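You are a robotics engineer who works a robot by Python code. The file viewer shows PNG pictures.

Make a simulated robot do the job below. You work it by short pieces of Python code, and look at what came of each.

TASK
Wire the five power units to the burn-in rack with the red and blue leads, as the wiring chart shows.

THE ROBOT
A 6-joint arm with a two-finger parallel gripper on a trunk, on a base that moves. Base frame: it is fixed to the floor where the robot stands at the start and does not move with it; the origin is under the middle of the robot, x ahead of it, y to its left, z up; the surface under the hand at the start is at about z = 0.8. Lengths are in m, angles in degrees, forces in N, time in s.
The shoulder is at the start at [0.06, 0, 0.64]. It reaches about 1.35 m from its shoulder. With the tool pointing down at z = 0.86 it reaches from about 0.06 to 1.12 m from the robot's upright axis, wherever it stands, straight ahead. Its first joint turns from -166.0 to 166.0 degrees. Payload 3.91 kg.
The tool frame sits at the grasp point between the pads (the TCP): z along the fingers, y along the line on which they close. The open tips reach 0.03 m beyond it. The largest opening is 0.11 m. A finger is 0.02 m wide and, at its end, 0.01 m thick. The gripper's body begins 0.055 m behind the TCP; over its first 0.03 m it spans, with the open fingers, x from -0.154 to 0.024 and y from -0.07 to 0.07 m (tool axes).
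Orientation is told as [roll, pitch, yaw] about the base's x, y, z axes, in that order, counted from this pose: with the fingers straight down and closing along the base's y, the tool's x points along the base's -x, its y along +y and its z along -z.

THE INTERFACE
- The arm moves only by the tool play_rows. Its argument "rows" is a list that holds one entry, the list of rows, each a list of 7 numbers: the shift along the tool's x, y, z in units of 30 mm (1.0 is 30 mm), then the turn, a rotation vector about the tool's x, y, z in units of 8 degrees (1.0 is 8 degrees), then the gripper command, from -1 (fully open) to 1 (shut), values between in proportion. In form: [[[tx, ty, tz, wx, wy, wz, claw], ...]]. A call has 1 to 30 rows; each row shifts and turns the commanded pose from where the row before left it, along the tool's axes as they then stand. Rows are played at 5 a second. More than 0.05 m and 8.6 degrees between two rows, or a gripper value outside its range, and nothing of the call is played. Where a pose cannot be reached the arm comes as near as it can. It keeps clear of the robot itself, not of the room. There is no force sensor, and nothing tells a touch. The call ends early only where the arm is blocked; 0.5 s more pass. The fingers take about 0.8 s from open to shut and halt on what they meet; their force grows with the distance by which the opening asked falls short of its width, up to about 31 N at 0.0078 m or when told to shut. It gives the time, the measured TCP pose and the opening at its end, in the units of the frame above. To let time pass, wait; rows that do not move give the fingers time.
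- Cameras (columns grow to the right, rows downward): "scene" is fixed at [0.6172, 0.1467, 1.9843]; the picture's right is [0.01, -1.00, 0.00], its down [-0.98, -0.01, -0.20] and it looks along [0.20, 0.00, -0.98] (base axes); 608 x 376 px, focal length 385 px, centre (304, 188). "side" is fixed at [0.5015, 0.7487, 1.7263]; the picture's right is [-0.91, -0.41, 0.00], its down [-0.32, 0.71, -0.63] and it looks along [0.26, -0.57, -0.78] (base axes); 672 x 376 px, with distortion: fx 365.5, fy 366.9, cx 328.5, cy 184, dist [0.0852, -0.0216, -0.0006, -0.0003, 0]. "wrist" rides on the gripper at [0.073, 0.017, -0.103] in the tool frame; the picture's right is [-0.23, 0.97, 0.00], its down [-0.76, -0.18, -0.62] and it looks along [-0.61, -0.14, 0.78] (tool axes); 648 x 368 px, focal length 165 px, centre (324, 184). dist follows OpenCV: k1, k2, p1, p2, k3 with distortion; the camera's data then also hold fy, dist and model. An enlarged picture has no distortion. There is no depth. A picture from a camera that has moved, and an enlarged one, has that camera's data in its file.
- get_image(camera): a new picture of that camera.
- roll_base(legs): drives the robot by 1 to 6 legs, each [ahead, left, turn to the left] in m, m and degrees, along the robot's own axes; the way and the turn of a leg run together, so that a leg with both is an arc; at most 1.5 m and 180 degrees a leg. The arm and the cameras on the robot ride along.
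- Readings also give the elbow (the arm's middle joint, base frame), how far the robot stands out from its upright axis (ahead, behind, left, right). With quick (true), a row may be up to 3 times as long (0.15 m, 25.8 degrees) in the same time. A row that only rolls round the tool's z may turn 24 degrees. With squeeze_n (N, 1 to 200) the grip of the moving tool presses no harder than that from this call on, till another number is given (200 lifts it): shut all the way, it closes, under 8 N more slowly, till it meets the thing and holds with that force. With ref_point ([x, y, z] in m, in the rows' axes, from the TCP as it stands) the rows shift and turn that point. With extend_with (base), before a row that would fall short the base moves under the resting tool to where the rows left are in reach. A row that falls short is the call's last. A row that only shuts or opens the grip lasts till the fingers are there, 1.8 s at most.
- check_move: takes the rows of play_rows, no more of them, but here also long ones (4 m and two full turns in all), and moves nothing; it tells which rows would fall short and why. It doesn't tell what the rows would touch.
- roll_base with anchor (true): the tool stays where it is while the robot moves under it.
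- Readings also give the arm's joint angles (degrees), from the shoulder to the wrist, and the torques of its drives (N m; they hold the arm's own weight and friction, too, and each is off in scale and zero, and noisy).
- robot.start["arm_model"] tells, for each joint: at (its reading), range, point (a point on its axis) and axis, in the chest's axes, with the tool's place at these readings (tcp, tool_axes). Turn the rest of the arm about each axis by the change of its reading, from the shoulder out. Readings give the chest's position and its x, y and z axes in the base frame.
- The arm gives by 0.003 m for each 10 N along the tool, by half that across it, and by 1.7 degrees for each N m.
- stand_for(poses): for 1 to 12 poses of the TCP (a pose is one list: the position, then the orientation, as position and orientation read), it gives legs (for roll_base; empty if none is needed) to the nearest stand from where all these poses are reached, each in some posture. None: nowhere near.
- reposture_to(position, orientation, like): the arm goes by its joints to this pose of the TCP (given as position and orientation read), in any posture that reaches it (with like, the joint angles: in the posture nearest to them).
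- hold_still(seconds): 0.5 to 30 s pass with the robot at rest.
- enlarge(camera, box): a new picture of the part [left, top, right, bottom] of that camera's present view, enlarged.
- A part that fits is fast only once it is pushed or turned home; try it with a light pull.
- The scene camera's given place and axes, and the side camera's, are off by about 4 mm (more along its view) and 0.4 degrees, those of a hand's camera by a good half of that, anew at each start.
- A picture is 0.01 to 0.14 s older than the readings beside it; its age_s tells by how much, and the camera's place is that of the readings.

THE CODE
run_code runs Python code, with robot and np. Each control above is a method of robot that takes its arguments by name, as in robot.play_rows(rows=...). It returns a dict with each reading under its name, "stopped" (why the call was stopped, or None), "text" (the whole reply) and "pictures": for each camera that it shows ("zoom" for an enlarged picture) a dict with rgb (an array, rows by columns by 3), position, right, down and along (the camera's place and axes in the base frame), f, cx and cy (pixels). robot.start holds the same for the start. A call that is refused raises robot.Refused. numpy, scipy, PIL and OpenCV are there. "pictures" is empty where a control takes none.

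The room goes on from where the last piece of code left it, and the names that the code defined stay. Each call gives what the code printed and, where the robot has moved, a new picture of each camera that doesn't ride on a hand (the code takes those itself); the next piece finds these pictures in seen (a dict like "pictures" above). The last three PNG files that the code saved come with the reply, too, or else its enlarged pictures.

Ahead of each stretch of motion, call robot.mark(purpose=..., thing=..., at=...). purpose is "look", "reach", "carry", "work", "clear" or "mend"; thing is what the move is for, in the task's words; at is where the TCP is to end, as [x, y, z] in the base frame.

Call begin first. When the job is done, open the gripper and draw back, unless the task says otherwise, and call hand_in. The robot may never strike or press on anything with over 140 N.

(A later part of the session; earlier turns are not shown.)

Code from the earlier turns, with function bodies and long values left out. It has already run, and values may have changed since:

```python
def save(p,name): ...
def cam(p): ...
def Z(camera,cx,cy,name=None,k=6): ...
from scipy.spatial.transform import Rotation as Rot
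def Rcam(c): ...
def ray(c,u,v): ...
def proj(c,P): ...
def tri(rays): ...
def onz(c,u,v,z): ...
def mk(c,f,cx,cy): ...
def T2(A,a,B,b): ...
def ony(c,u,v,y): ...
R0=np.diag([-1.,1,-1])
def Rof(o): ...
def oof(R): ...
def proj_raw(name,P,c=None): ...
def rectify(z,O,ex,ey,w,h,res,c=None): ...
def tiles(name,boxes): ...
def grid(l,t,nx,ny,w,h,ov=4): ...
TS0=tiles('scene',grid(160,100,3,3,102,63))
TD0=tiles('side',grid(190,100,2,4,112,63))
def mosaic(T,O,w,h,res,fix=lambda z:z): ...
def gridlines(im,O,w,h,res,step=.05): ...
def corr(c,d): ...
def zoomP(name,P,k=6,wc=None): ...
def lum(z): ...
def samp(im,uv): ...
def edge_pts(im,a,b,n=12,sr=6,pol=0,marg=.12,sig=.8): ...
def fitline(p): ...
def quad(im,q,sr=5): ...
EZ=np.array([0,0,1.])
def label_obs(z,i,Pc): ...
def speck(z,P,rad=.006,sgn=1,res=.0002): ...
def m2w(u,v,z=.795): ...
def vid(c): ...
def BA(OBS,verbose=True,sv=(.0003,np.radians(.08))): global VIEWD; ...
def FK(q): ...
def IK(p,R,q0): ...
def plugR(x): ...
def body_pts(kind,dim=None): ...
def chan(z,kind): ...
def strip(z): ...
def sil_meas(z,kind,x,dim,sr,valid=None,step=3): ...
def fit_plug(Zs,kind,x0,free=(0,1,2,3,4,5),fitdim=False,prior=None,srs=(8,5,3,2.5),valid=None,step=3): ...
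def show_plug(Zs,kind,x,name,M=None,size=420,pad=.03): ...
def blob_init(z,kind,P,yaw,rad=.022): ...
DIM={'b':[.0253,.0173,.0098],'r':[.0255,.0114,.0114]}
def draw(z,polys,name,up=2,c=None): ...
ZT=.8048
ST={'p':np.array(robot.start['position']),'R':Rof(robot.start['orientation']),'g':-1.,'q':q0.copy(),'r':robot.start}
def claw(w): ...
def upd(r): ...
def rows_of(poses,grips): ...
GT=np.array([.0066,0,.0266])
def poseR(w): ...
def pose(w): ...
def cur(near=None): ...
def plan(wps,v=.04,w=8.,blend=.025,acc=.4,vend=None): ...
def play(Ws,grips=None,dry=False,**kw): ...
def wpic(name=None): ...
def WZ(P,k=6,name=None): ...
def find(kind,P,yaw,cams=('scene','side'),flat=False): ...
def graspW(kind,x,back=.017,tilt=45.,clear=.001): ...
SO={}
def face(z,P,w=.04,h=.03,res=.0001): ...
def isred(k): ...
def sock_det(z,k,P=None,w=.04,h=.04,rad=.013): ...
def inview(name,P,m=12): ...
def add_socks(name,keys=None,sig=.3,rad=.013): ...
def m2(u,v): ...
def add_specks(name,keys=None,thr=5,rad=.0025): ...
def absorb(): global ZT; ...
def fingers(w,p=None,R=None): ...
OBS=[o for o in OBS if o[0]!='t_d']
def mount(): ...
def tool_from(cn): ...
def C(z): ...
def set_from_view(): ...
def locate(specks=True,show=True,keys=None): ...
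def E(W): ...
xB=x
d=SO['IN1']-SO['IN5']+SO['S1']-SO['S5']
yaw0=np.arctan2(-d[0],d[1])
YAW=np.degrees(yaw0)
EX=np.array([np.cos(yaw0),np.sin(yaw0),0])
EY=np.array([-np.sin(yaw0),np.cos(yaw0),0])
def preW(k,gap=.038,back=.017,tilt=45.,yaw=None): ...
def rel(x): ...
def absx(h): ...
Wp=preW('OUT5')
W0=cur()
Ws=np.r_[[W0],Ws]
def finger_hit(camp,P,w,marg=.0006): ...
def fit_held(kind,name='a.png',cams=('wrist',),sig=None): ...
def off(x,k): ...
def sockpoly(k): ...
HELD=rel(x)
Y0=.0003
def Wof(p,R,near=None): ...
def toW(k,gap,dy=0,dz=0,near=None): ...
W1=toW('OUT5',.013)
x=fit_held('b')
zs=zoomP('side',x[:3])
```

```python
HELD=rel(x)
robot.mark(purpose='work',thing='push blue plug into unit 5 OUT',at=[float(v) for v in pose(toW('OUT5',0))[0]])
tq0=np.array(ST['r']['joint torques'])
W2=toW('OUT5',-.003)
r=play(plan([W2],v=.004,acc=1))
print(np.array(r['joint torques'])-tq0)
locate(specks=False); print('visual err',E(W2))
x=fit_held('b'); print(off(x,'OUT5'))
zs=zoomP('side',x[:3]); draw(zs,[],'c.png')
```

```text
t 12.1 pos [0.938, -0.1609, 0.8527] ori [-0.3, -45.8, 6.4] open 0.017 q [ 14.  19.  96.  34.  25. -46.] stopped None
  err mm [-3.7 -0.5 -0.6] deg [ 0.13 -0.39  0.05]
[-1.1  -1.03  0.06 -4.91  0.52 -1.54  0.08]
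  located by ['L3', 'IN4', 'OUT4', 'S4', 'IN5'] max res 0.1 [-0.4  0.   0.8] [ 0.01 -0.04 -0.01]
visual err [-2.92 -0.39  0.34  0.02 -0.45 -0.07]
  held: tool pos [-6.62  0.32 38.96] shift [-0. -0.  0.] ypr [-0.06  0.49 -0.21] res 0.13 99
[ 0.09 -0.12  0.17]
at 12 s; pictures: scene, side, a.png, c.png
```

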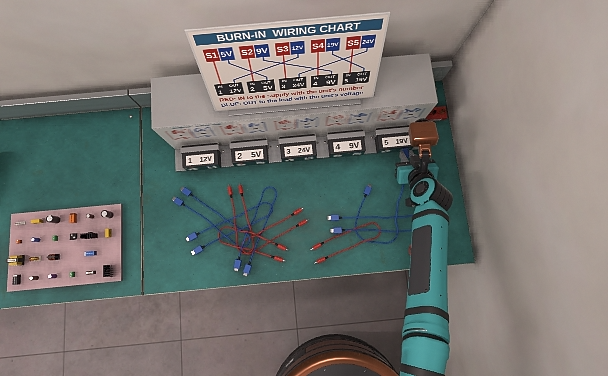

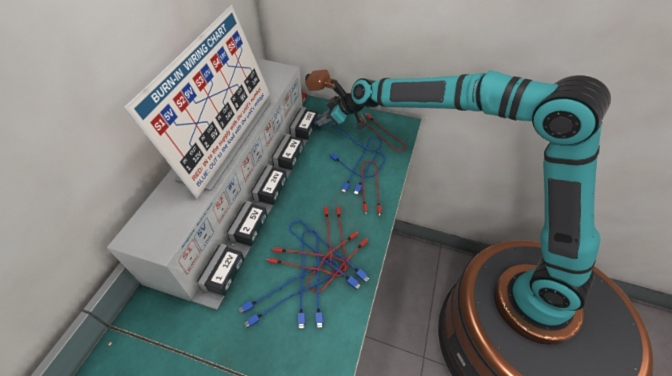

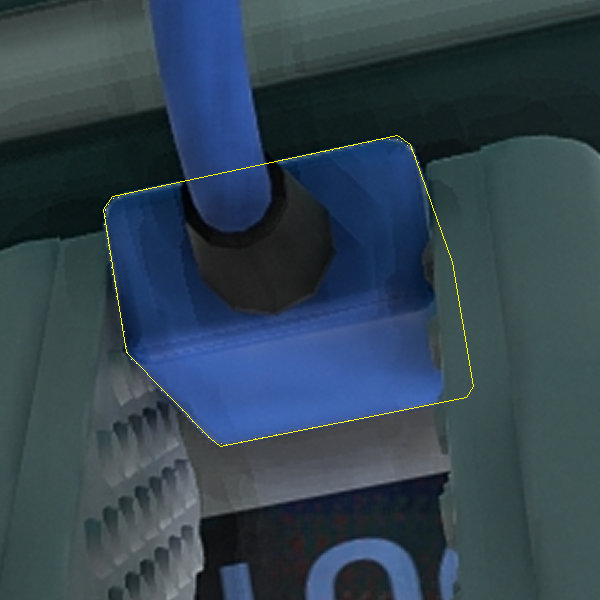

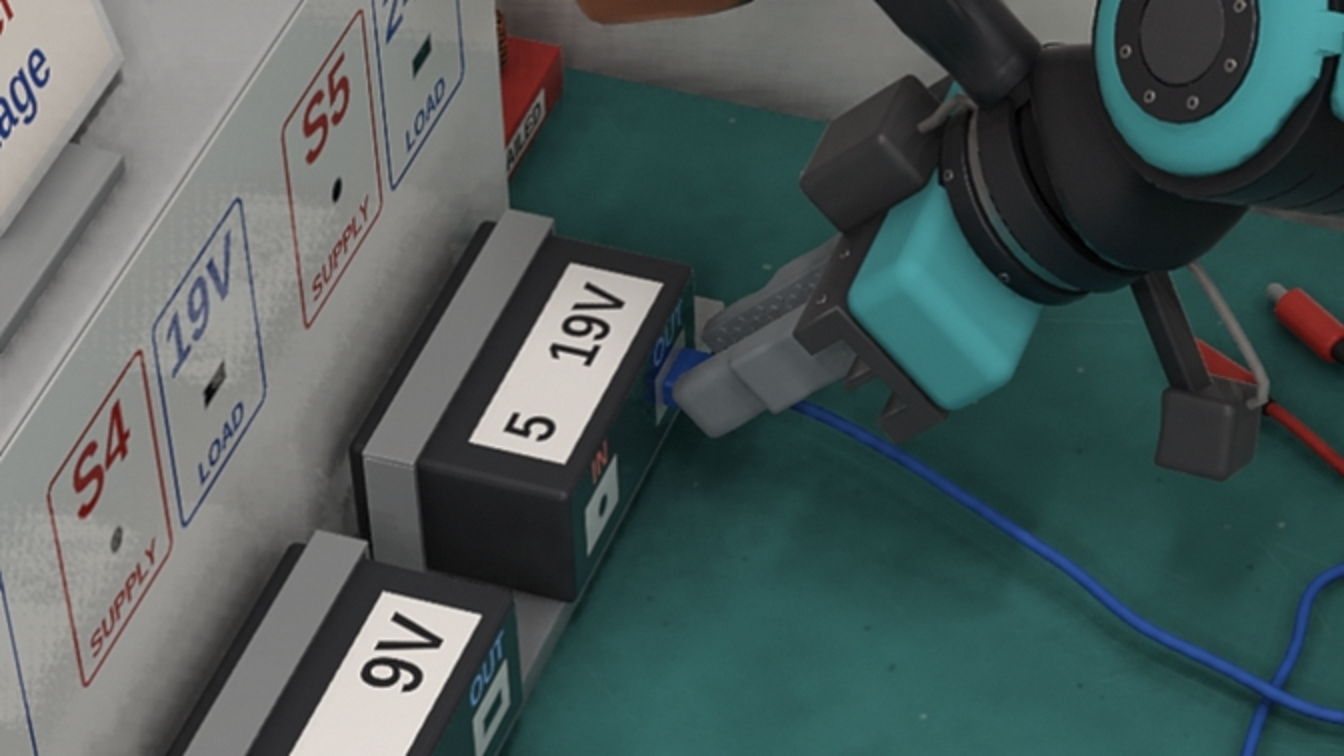

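```python
def assume(W): ST['p'],ST['R']=pose(W)
W3=toW('OUT5',.001); assume(W2); W3=W2-np.r_[EX*.004,0,0,0]
r=play(plan([W3],v=.004,acc=1))
print(np.array(r['joint torques'])-tq0)
locate(specks=False); print('visual err',E(W3))
x=fit_held('b',name=None); print(off(x,'OUT5'))
def topview(name,O=(.79,.13),w=.96,h=.48,res=.0006,cam_='scene',z=None):
    O=[O[0],O[1],ZT+.004 if z is None else z]
    T=tiles('scene',grid(160,100,3,3,104,64)) if cam_=='scene' else tiles('side',grid(190,90,3,5,112,63))
    for t in T: t['name']=cam_
    gridlines(mosaic(T,O,w,h,res,C),O,w,h,res).save(name); return T
topview('a.png',cam_='side');
```

```text
t 12.6 pos [0.9378, -0.1608, 0.8525] ori [-0.5, -46.1, 6.2] open 0.017 q [ 14.  18.  96.  35.  24. -47.] stopped None
  err mm [ 0.2 -0.1 -0.7] deg [-0.21 -0.09 -0.09]
[-0.95 -1.56 -0.49 -1.29  0.02 -0.03  0.09]
  located by ['L3', 'IN4', 'OUT4', 'S4', 'IN5'] max res 0.1 [ 0.3  0.2 -0.5] [-0.04 -0.06 -0.06]
visual err [ 1.19  0.13  0.15 -0.08 -0.13 -0.06]
  held: tool pos [-6.62  0.32 38.95] shift [-0. -0.  0.] ypr [-0.13  0.15 -0.15] res 0.1 99
[ 0.22 -0.07  0.09]
Traceback (most recent call last):
  File "code27", line 12, in <module>
    topview('a.png',cam_='side');
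    ~~~~~~~^^^^^^^^^^^^^^^^^^^^^
  File "code27", line 9, in topview
    T=tiles('scene',grid(160,100,3,3,104,64)) if cam_=='scene' else tiles('side',grid(190,90,3,5,112,63))
                                                                    ~~~~~^^^^^^^^^^^^^^^^^^^^^^^^^^^^^^^^
  File "code10", line 23, in tiles
    return [robot.enlarge(camera=name,box=[float(x) for x in b])['pictures']['zoom'] for b in boxes]
            ~~~~~~~~~~~~~^^^^^^^^^^^^^^^^^^^^^^^^^^^^^^^^^^^^^^^
Refused: 389.0 is not a number from 0 to 376
at 13 s; pictures: scene, side, 353_zoom.png, 354_zoom.png, 355_zoom.png
```

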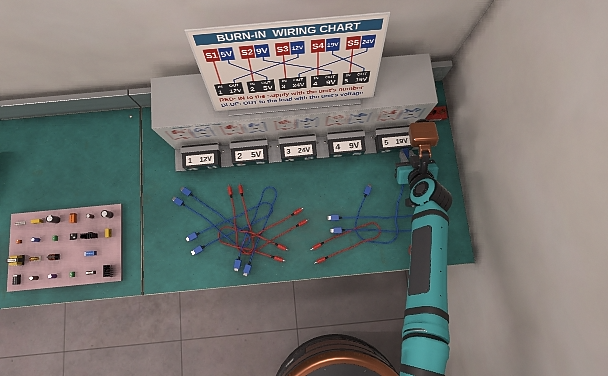

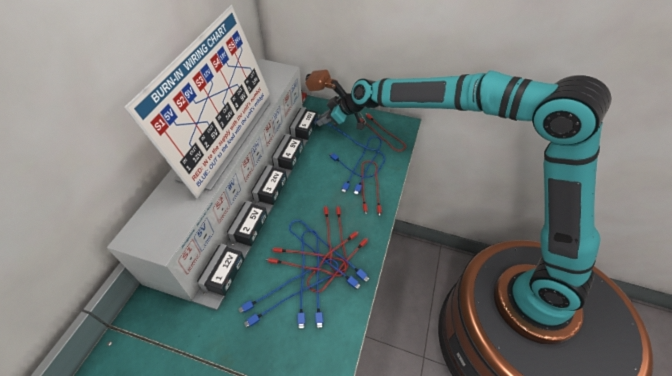

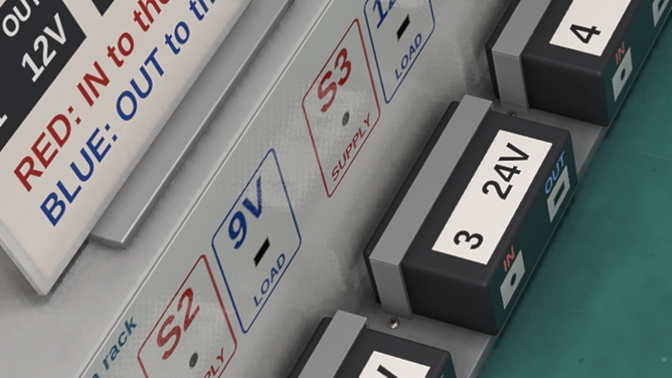

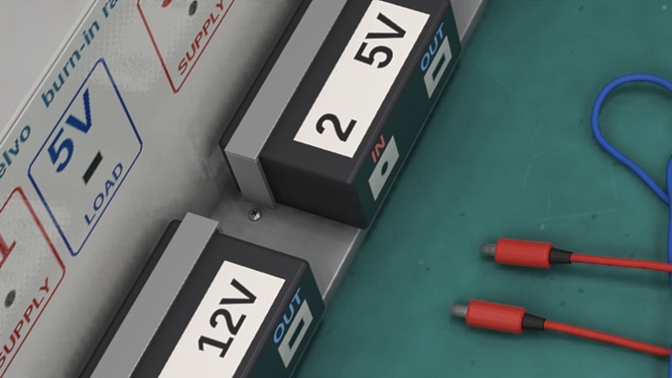

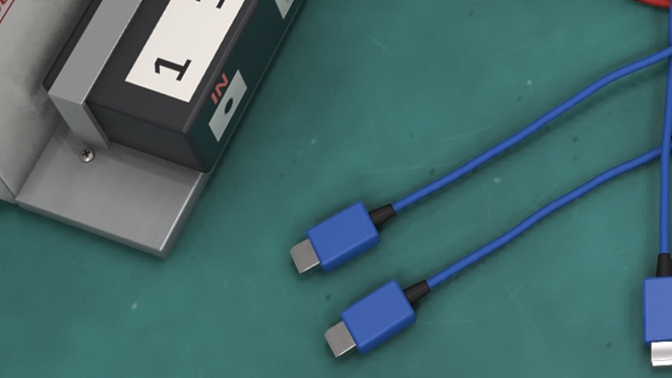

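```python
assume(W3); W4=W3-np.r_[EX*.001,0,0,0]
r=play(plan([W4],v=.004,acc=1))
print(np.array(r['joint torques'])-tq0)
locate(specks=False); print('visual err',E(W4))
x=fit_held('b',name=None); print(off(x,'OUT5'))
def topview(name,O=(.79,.13),w=.96,h=.48,res=.0006,cam_='scene',z=None):
    O=[O[0],O[1],ZT+.004 if z is None else z]
    T=tiles('scene',grid(160,100,3,3,106,66)) if cam_=='scene' else tiles('side',grid(200,75,2,5,120,63))
    for t in T: t['name']=cam_
    gridlines(mosaic(T,O,w,h,res,C),O,w,h,res).save(name); return T
topview('a.png',cam_='side');topview('b.png');
```

```text
t 12.9 pos [0.9378, -0.1608, 0.8523] ori [-0.6, -46.3, 6.3] open 0.017 q [ 14.  18.  96.  35.  24. -47.] stopped None
  err mm [ 1.3 -0.  -0.8] deg [-0.19  0.11 -0.15]
[-1.15 -1.83 -0.35  0.41 -0.16  0.54  0.1 ]
  located by ['L3', 'IN4', 'OUT4', 'S4', 'IN5'] max res 0.1 [-0.1 -0.4  0.3] [0.09 0.01 0.02]
visual err [ 2.09  0.22  0.12 -0.13  0.05 -0.15]
  held: tool pos [-6.62  0.32 38.95] shift [-0. -0.  0.] ypr [-0.18 -0.02 -0.27] res 0.13 99
[ 0.13 -0.08  0.12]
at 13 s; pictures: scene, side, a.png, b.png
```

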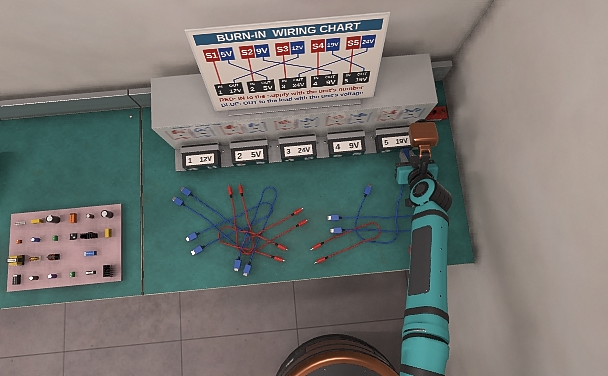

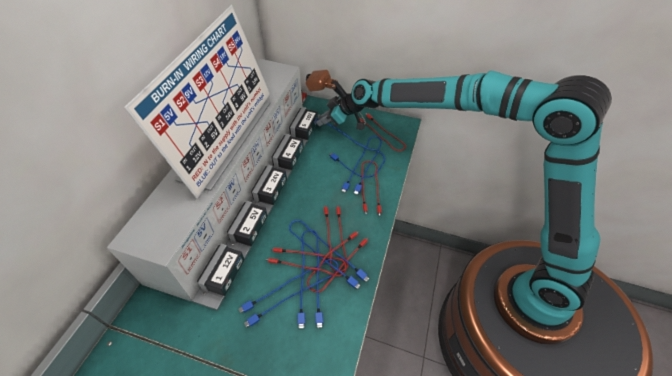

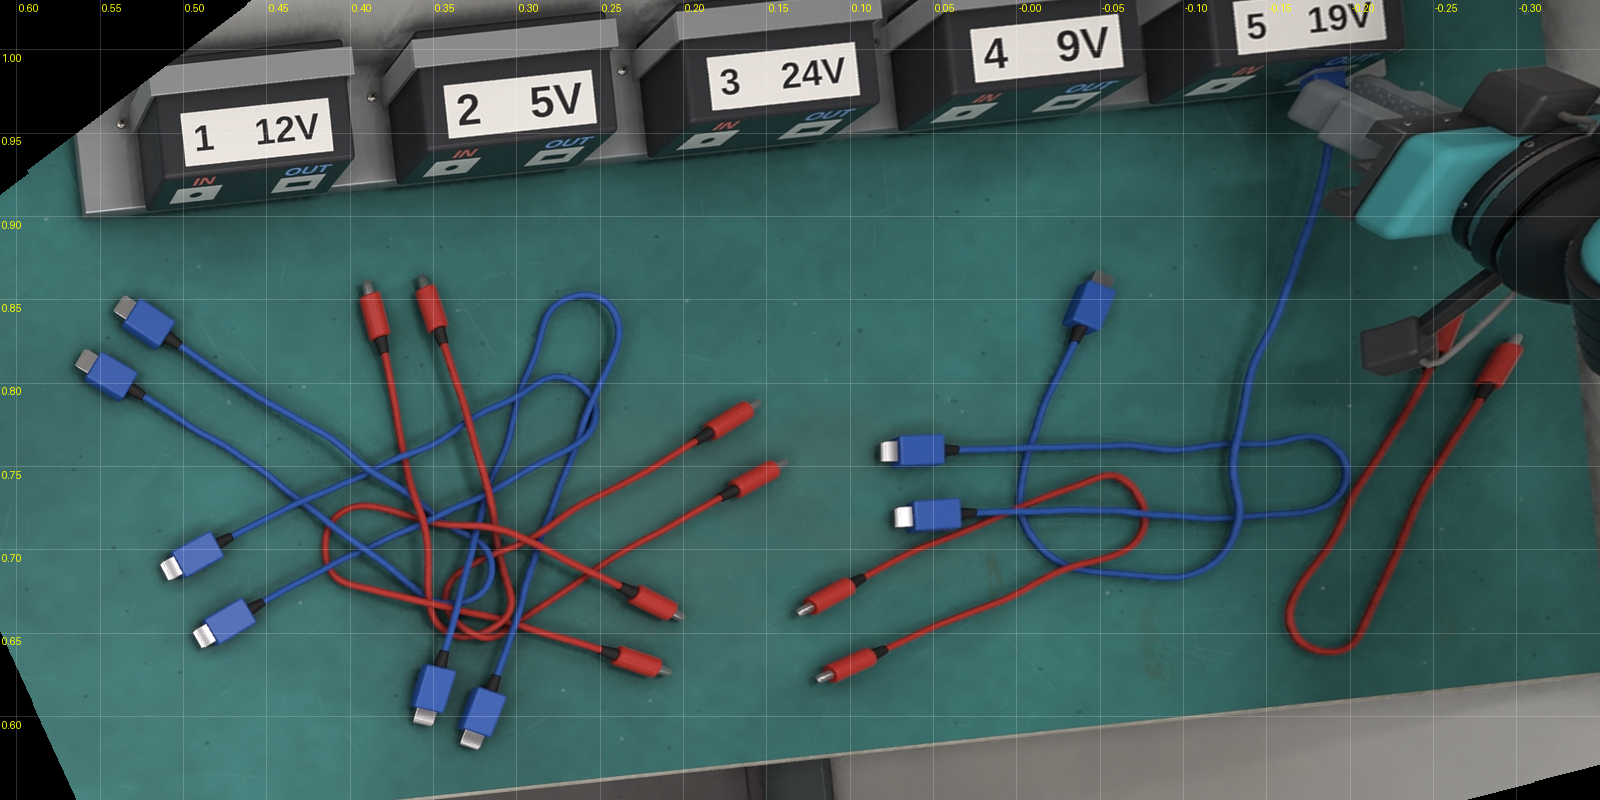

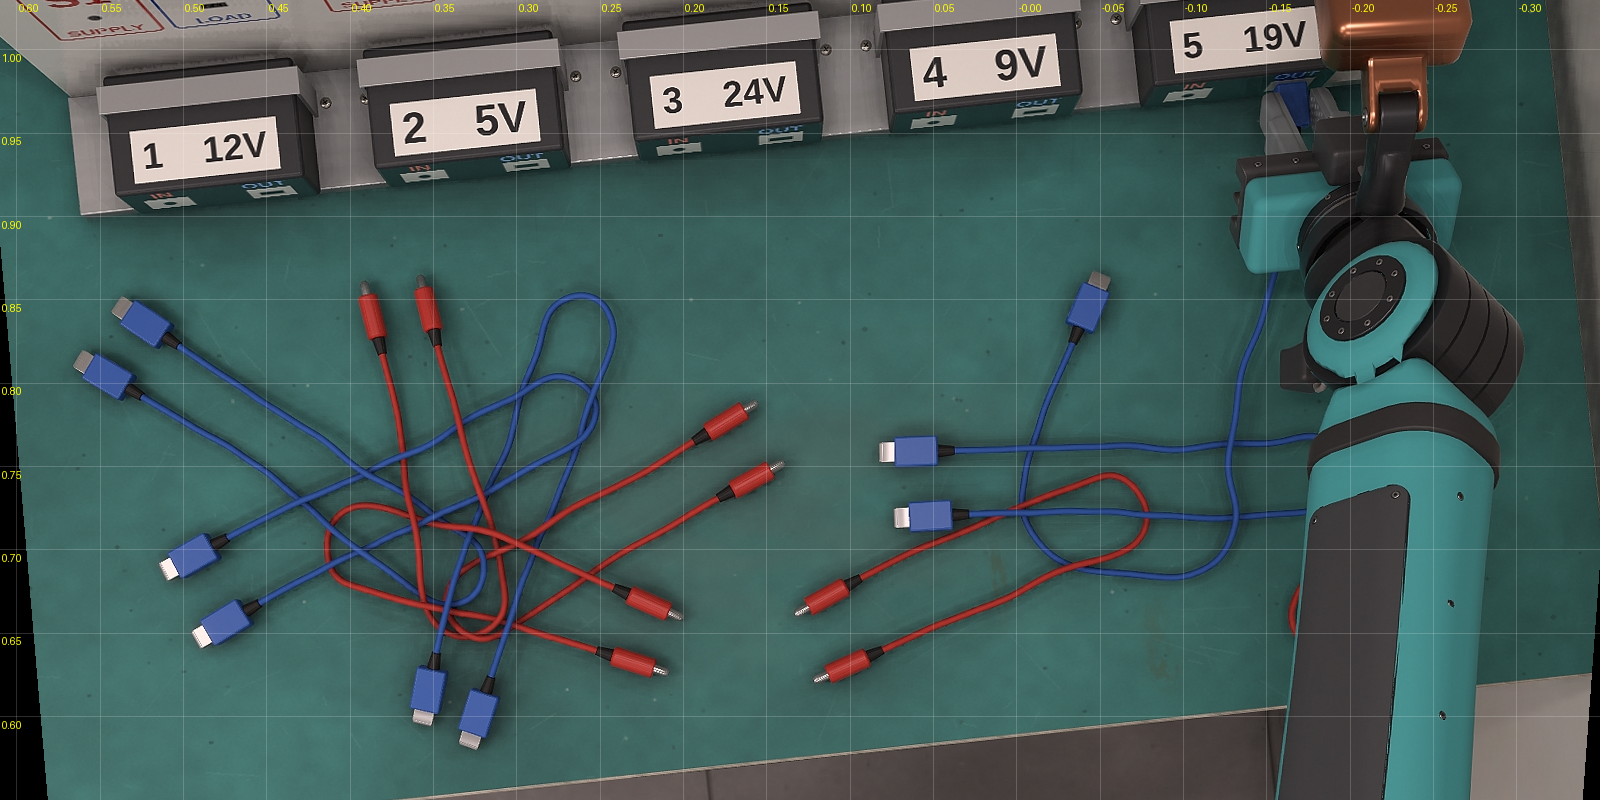

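```python
PTS,bad=BA(OBS,sv=(.0006,np.radians(.1))); print(bad); absorb(); RM=mount()[1]
d=SO['IN1']-SO['IN5']+SO['S1']-SO['S5']; yaw0=np.arctan2(-d[0],d[1]); YAW=np.degrees(yaw0); print(YAW, mount()[0])
EX=np.array([np.cos(yaw0),np.sin(yaw0),0]);EY=np.array([-np.sin(yaw0),np.cos(yaw0),0])
set_from_view()
OPEN={'b':.030,'r':.024}
def V(v): return np.r_[v,0,0,0]
def leave_to(kind,x,thing,via=(),hov=.03,openw=None,yaw=None,dry=False,up=.035,rel_w=None,tilt=45.,back=.017):
    Wg=graspW(kind,x,tilt=tilt,back=back); 
    if yaw is not None: Wg[3]=(Wg[3]-yaw+180)%360-180+yaw
    Wh=Wg+V(EZ*hov); W0=cur(); W1=W0+V(EZ*up-EX*.012)
    via=[np.array(v,float) for v in via]
    Ws=plan([W1]+via+[Wh+V(EZ*.012),Wh])
    w0=rel_w or ST['r']['opening']+.012; w1=openw or OPEN[kind]
    if abs(w0-w1)<.0035: w0=w1
    if dry: return play(Ws,dry=True)
    robot.mark(purpose='clear',thing='seated plug',at=[float(v) for v in pose(W1)[0]])
    play([W0],claw(w0))
    robot.mark(purpose='reach',thing=thing,at=[float(v) for v in pose(Wg)[0]])
    play(Ws,[claw(w0) if i<3 else claw(w1) for i in range(len(Ws))])
    locate(); print('  visual err',E(Wh))
def refit(kind,x,Zs=(),name='a.png',fitdim=False,srs=(14,8,4,2.5)):
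    zw=WZ(x[:3]-plugR(x)[:,0]*.012); A=[zw]+list(Zs)
    y,d,e,n,M=fit_plug(A,kind,x,fitdim=fitdim,srs=srs,prior=(x,np.array([.002,.002,.001,.1,.1,.1])))
    print('  plug',y[:3],np.degrees(y[3:]).round(1),'moved',((y-x)[:3]*1e3).round(1),'res',round(e,2),n,(d*1e3).round(2) if fitdim else '')
    if name: show_plug(A,kind,y,name,M,size=450,pad=.028)
    return (y,d) if fitdim else y
xP=np.r_[.8412,-.258,ZT+.0057,np.radians(-20.7),0,0]
leave_to('r',xP,'red lead plug for unit 5 IN')
xP,d=refit('r',xP,fitdim=False),None
wpic('b.png')
```

```text
scene [-0.09  2.18  0.94] [ 0.066 -0.231  0.209] rms 0.08 sd [1.32 1.66 1.44]
side [-0.39 -1.18 -4.87] [ 0.132 -0.26  -0.052] rms 0.09 sd [1.53 1.36 1.73]
wrist [-0.31  0.53  4.8 ] [ 0.159 -0.129 -0.119] rms 0.08 sd [1.2  1.34 1.12]
[]
ZT 0.8009113085425341
6.050995135450843 [ 0.0725  0.0174 -0.1033]
t 13.5 pos [0.9373, -0.1615, 0.8527] ori [-0.6, -46.4, 6.3] open 0.0291 q [ 14.  18.  97.  36.  24. -47.] stopped None
  err mm [-1.3 -0.7 -0.7] deg [-0.05  0.12 -0.03]
t 15.4 pos [0.8104, -0.2479, 0.8602] ori [0.6, -44.8, -20.7] open 0.0237 q [ 18.   9. 109.  -4.  18.   6.] stopped None
  err mm [-1.6 -0.6 -0. ] deg [ 0.42 -0.2   0.43]
  located by ['L4', 'IN5', 'S5', 't_b', 't_i', 't_j', 't_l', 't_m', 't_q'] max res 3.2 [ 0.1  0.5 -0.3] [0.01 0.11 0.02]
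  visual err [-1.72 -0.96  1.03  0.28 -0.24  0.32]
  plug [ 0.8378 -0.2564  0.8094] [-21.3   1.6   0. ] moved [-3.4  1.6  2.8] res 0.19 119
at 15 s; pictures: scene, side, a.png, b.png
```

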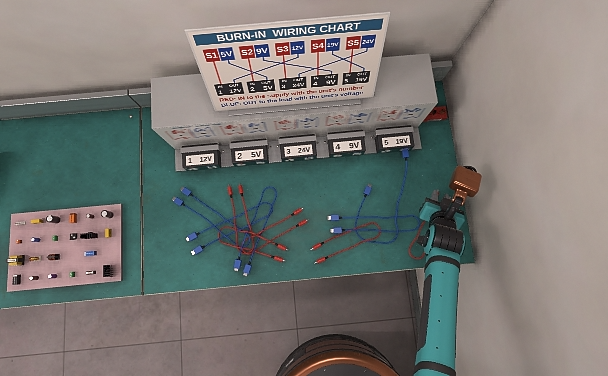

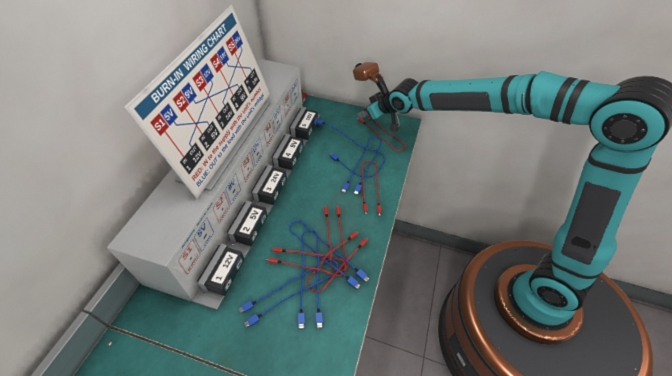

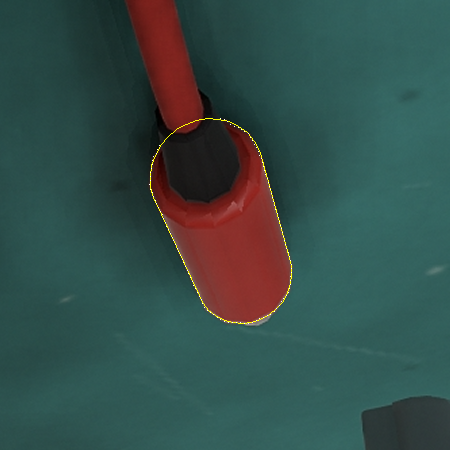

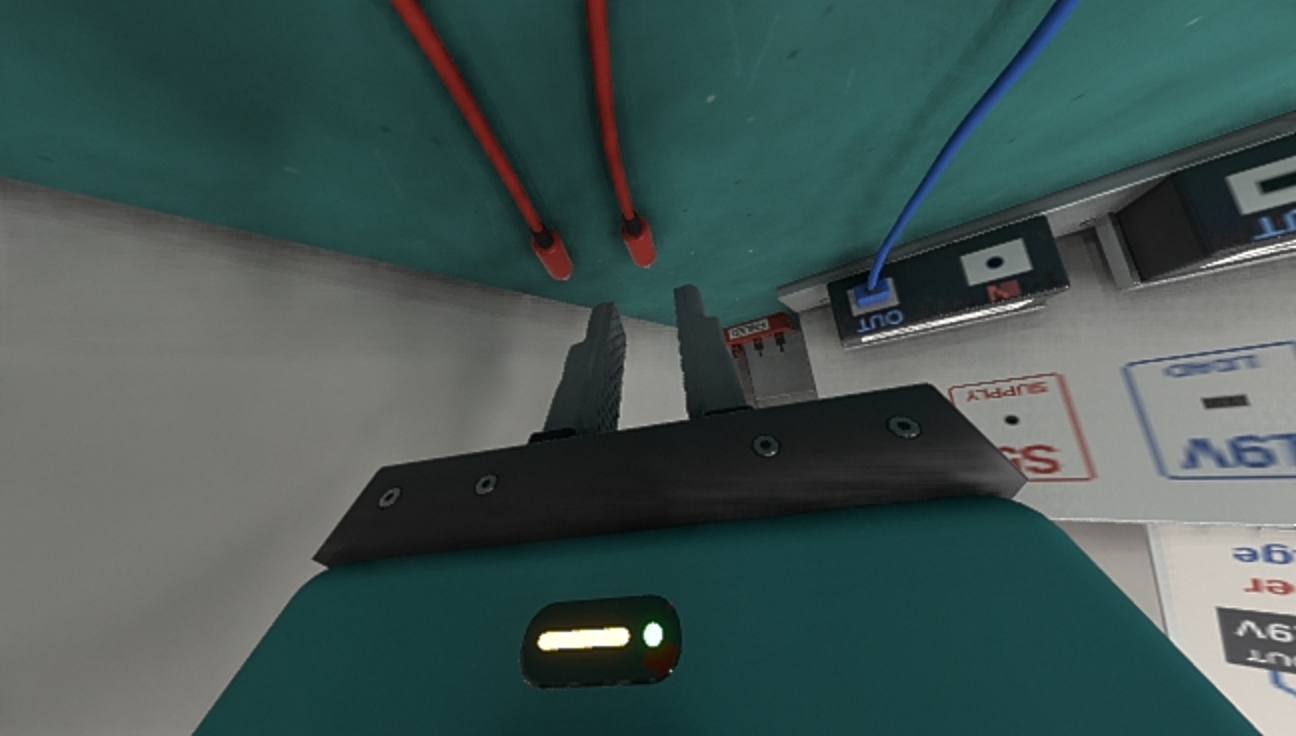

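```python
def best_tile(T,P):
    s=[]
    for t in T:
        u,v=proj(C(t),np.array(P)); H,W=t['rgb'].shape[:2]; s.append(min(u,W-u,v,H-v))
    return T[int(np.argmax(s))]
Zs=[best_tile(TS0,xP[:3]),best_tile(TD0,xP[:3])]
x0=np.r_[.8412,-.258,ZT+.0059,np.radians(-21),0,0]
y,d,e,n,M=fit_plug([WZ(x0[:3])]+Zs,'r',x0,fitdim=True,srs=(14,8,4,2.5,2.5)); print(y[:3],np.degrees(y[3:]),d*1e3,e,n)
DIM['r']=[d[0],d[1],d[1]]; xP=y
show_plug([WZ(x0[:3])]+Zs,'r',y,'a.png',M,size=500,pad=.026);
```

```text
[ 0.8423 -0.2586  0.807 ] [-21.1085   0.3588   0.    ] [25.5412 11.8011 11.4   ] 0.227269357560078 197
at 15 s; pictures: a.png
```

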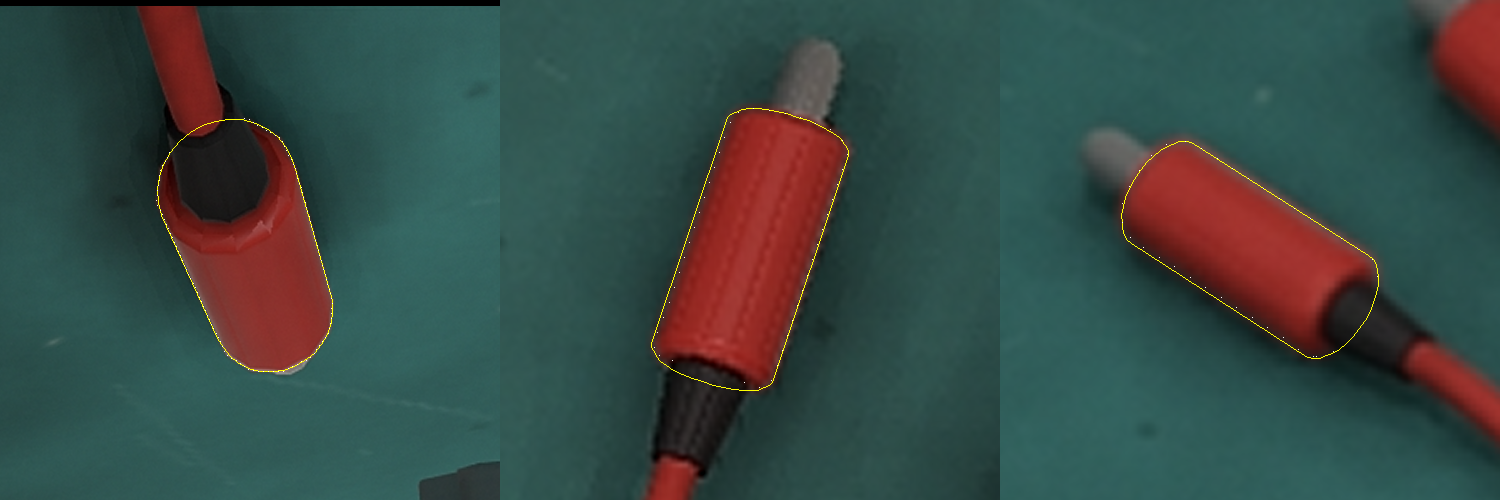

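```python
def grab_carry(kind,x,k,thing,via=None,lift=.04,gap=.016,dry=False,tilt=45.,back=.017,v=.035,clear=.0008,Wg=None,endtilt=None):
    global HELD
    if Wg is None:
        Wg=graspW(kind,x,tilt=tilt,back=back,clear=clear); Wg[3]=(Wg[3]-cur()[3]+180)%360-180+cur()[3]
    p,R=pose(Wg); h=R.T@(x[:3]-p); h[1]=Y0; HELD=(h,R.T@plugR(x))
    f=HELD[1][:,0].copy(); f[1]=0; f/=np.linalg.norm(f); yv=np.array([0,1.,0]); HELD=(h,np.c_[f,yv,np.cross(f,yv)])
    Wp=toW(k,gap); A=plan([Wg],v=.02)
    keep=dict(ST); assume(Wg); ST['yaw']=Wg[3]
    if via is None: via=[Wg+V(EZ*lift)]
    else: via=[Wg+V(EZ*lift)]+[np.array(w,float) for w in via]
    B=plan(via+[Wp+V(-EX*.018+EZ*.016),Wp],v=v,vend=.3); ST.update(keep)
    if dry: return play(np.r_[A,B],dry=True)
    robot.mark(purpose='reach',thing=thing,at=[float(u) for u in p])
    r=play(np.r_[A,[Wg],[Wg]],[ST['g']]*(len(A)+1)+[1.])
    if abs(r['opening']-DIM[kind][1]+.0005)>.0025: print('GRIP WIDTH OFF'); return None
    assume(Wg)
    robot.mark(purpose='carry',thing=thing,at=[float(u) for u in pose(Wp)[0]])
    play(B,1.)
    return look_held(kind,k,Wp)
def look_held(kind,k,W=None,name='a.png'):
    global HELD
    locate(specks=False)
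    if W is not None: print('  visual err',E(W))
    x=fit_held(kind,name); HELD=rel(x); print('  offset from',k,off(x,k)); return x
x=grab_carry('r',xP,'IN5','red lead plug to unit 5 IN',via=[[.90,-.13,.855,0,45,0]])
draw(WZ(SO['IN5']),[sockpoly('IN5')],'b.png'); draw(zoomP('side',x[:3]),[x[:3],SO['IN5']],'c.png');
```

```text
t 16.9 pos [0.8123, -0.2468, 0.8294] ori [0.1, -45.2, -21.4] open 0.0107 q [ 18.  10. 110. -11.  14.  13.] stopped None
  err mm [-0.9  0.6 -0.5] deg [-0.22  0.2   0.07]
t 19.2 pos [0.9204, -0.1017, 0.8523] ori [-0.1, -45.5, 6.0] open 0.0107 q [  9.  16. 100.  30.  22. -39.] stopped None
  err mm [ 1.7  1.4 -1.4] deg [-0.12  0.14 -0.07]
  located by ['OUT3', 'S3', 'L3', 'IN4', 'OUT4'] max res 0.3 [ 0.8 -0.5 -0.9] [ 0.06  0.05 -0.06]
  visual err [ 1.82  1.83 -0.47 -0.15  0.15 -0.13]
  held: tool pos [-6.87 -1.19 39.24] shift [-1.1 -1.5  0.9] ypr [-0.09 -0.28 -0.13] res 0.3 77
  offset from IN5 [-12.54   0.09  -0.27]
at 19 s; pictures: scene, side, a.png, b.png, c.png
```

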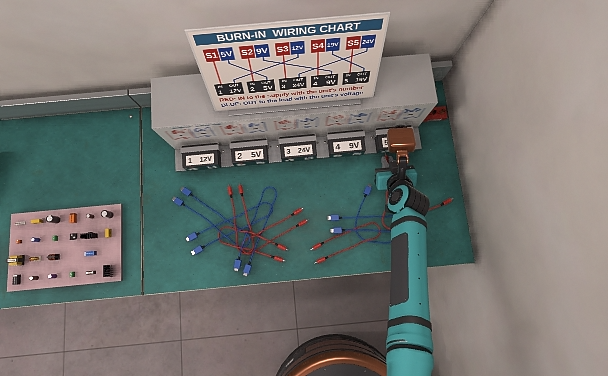

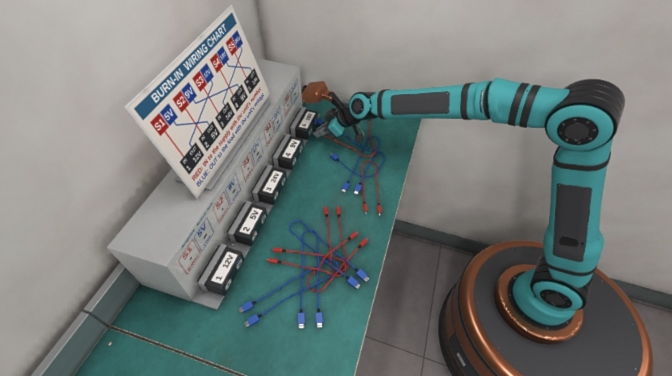

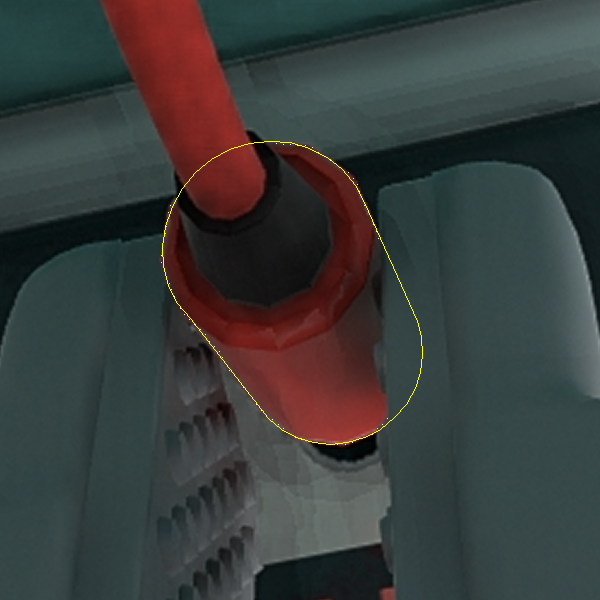

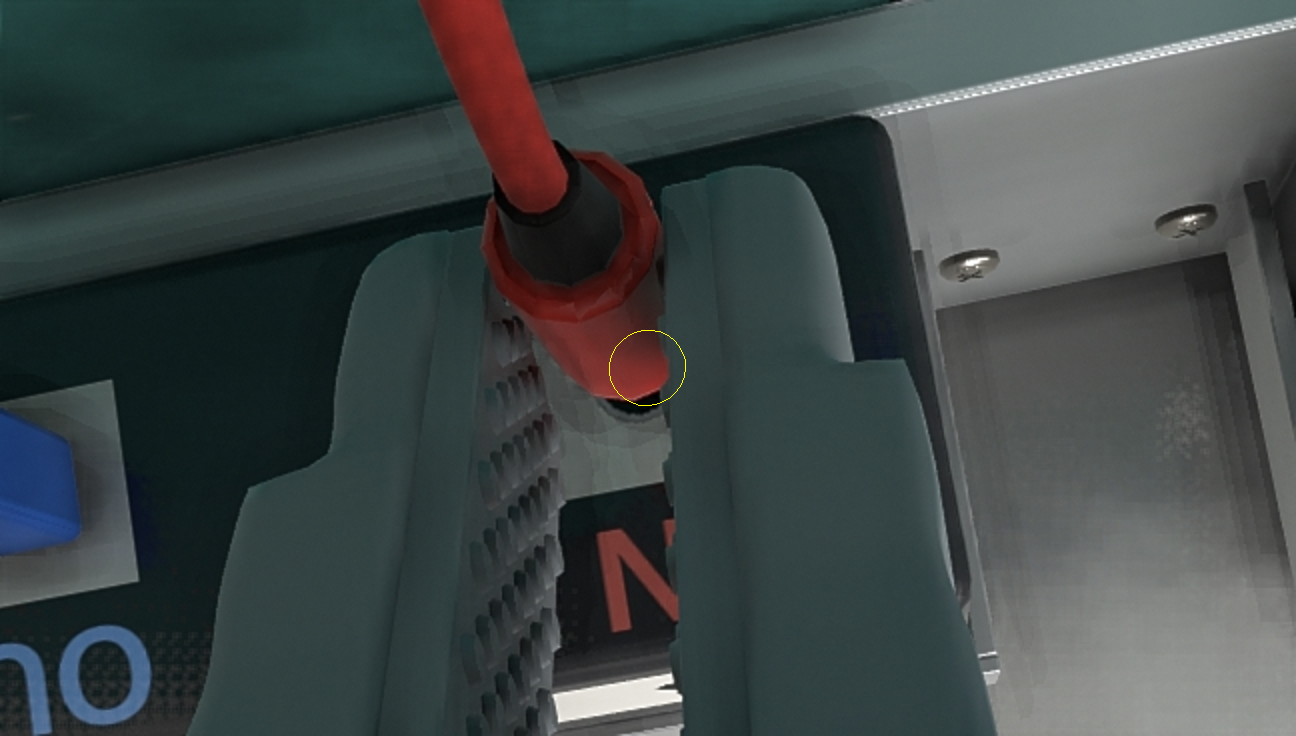

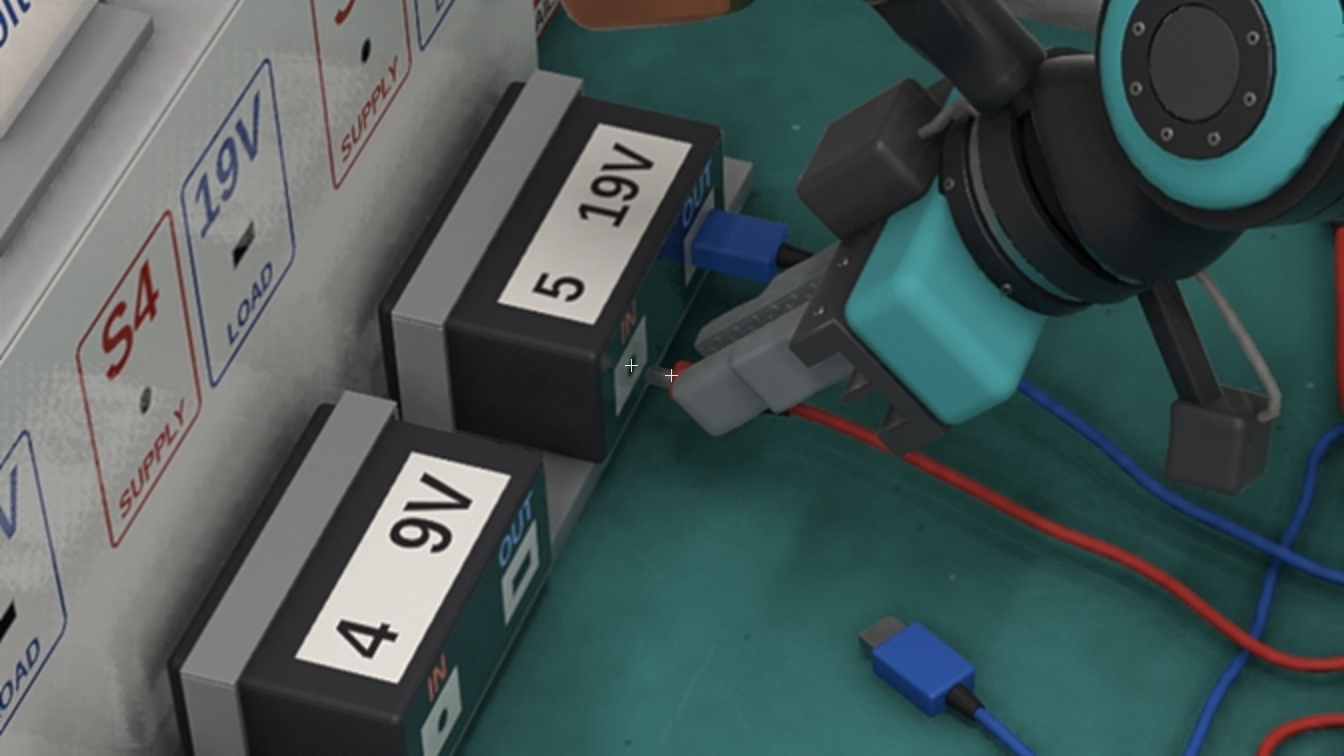

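```python
print(vid(ST['wc'])); z=WZ(SO['IN5']); print(vid(z), vid(z) in VIEWD)
print([ (o[0],vid(o[1])==vid(ST['wc'])) for o in OBS[-6:]])
print(robot.get_image(camera='wrist')['text'])
```

```text
(np.float64(0.7953), np.float64(-0.0978), np.float64(0.8735), np.float64(0.9926), np.float64(-0.0398), np.float64(-0.1141))
(np.float64(0.7953), np.float64(-0.0977), np.float64(0.8735), np.float64(0.9926), np.float64(-0.0399), np.float64(-0.1141)) False
[('t_q', False), ('OUT3', False), ('S3', False), ('L3', False), ('IN4', False), ('OUT4', False)]
taken
at 19 s; pictures: 426_zoom.png
```

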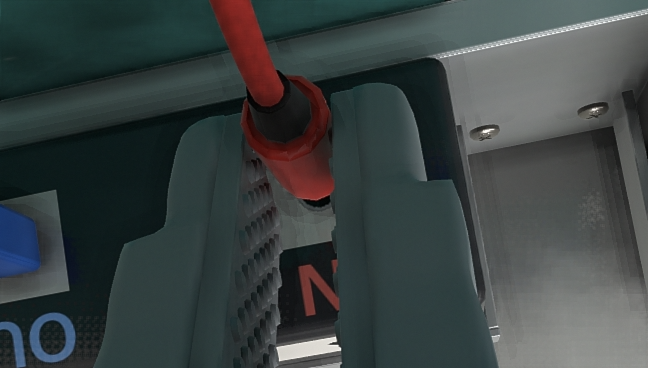

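```python
_zoomP=zoomP
def zoomP(name,P,k=6,wc=None):
    z=_zoomP(name,P,k,wc)
    if name=='wrist':
        if np.linalg.norm(z['position']-wc['position'])>.0004: print('  POSE CHANGED',z['position']-wc['position'])
        for a in('position','right','down','along'): z[a]=wc[a]
    return z
del OBS[-5:]
p,R=pose(graspW('r',xP,clear=.0008)); h=R.T@(xP[:3]-p); h[1]=Y0; HELD=(h,HELD[1])
x=look_held('r','IN5')
draw(WZ(SO['IN5']),[sockpoly('IN5')],'b.png');
```

```text
located by ['OUT3', 'S3', 'L3', 'IN4', 'OUT4'] max res 0.2 [ 0.8 -0.5 -0.8] [ 0.05  0.06 -0.05]
  held: tool pos [-5.71 -0.03 38.37] shift [ 0.  -0.3  0.1] ypr [ 0.05 -0.02 -0.13] res 0.34 71
  offset from IN5 [-13.89   1.37  -0.52]
at 19 s; pictures: a.png, b.png
```

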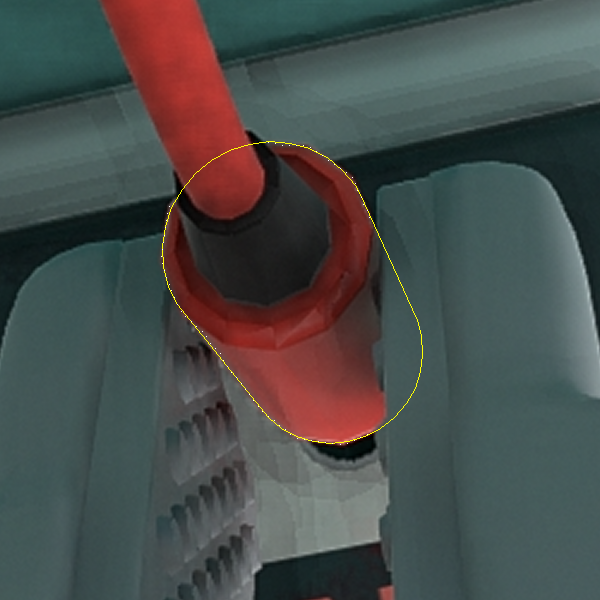

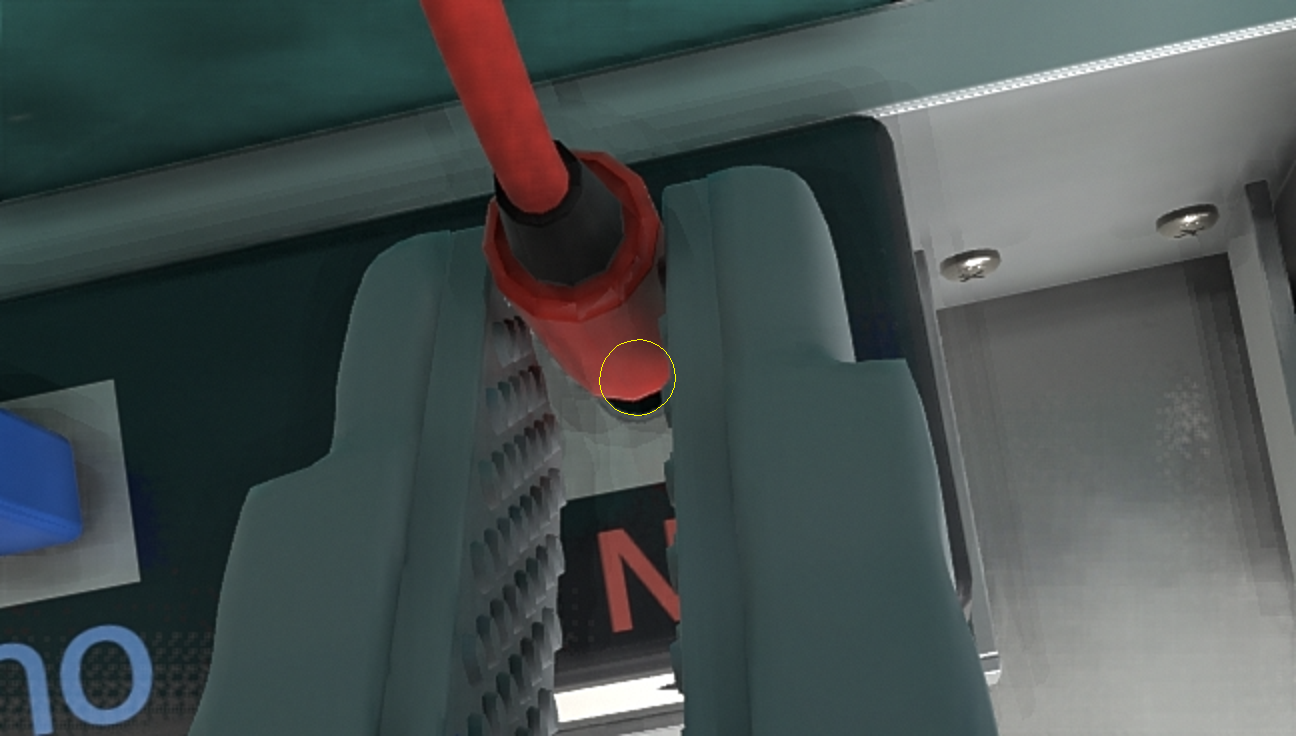

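```python
def push(kind,k,over=.003,pull=.0018,name='a.png',thing=None):
    global WCMD
    g0=-off(absx(HELD),k)[0]/1e3; tq0=np.array(ST['r']['joint torques'])
    robot.mark(purpose='work',thing=thing or ('push %s plug into %s'%({'r':'red','b':'blue'}[kind],NAMES[k])),at=[float(v) for v in pose(toW(k,0))[0]])
    g1=min(g0-.001,.012); gaps=[g1]+list(np.linspace(g1,-over,6)[1:])
    Ws=[toW(k,g) for g in gaps]
    if g0>.018: Ws=[toW(k,(g0+g1)/2)]+Ws
    if pull is not None: Ws+=[Ws[-1],toW(k,0),toW(k,pull)]
    r=play(np.array(Ws),1.); WCMD=Ws[-1]
    print('  torque change',(np.array(r['joint torques'])-tq0).round(2))
    return look_held(kind,k,WCMD,name)
NAMES={**{f'IN{i}':f'unit {i} IN' for i in range(1,6)},**{f'OUT{i}':f'unit {i} OUT' for i in range(1,6)},**{f'S{i}':f'supply S{i}' for i in range(1,6)},**{f'L{i+1}':f'the {v} load' for i,v in enumerate(['5V','9V','12V','19V','24V'])}}
x=push('r','IN5')
topview('b.png',cam_='side'); topview('c.png');
```

```text
t 21.4 pos [0.934, -0.1025, 0.8529] ori [-0.2, -45.8, 6.0] open 0.0107 q [  9.  17.  98.  29.  22. -38.] stopped None
  err mm [ 1.3 -1.3 -0.8] deg [ 0.    0.3  -0.14]
  torque change [ 1.09 -0.01 -0.15  1.62 -0.56  1.    0.22]
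  located by ['S3', 'L3', 'IN4', 'OUT4'] max res 0.0 [-0.1  0.  -0.1] [0.03 0.03 0.02]
  visual err [ 1.65  0.12 -0.18  0.09  0.23 -0.14]
  held: tool pos [-5.64 -0.06 38.34] shift [ 0.1 -0.  -0. ] ypr [-0.03 -0.07 -0.14] res 0.28 71
  offset from IN5 [-0.21 -0.06 -0.15]
at 21 s; pictures: scene, side, a.png, b.png, c.png
```

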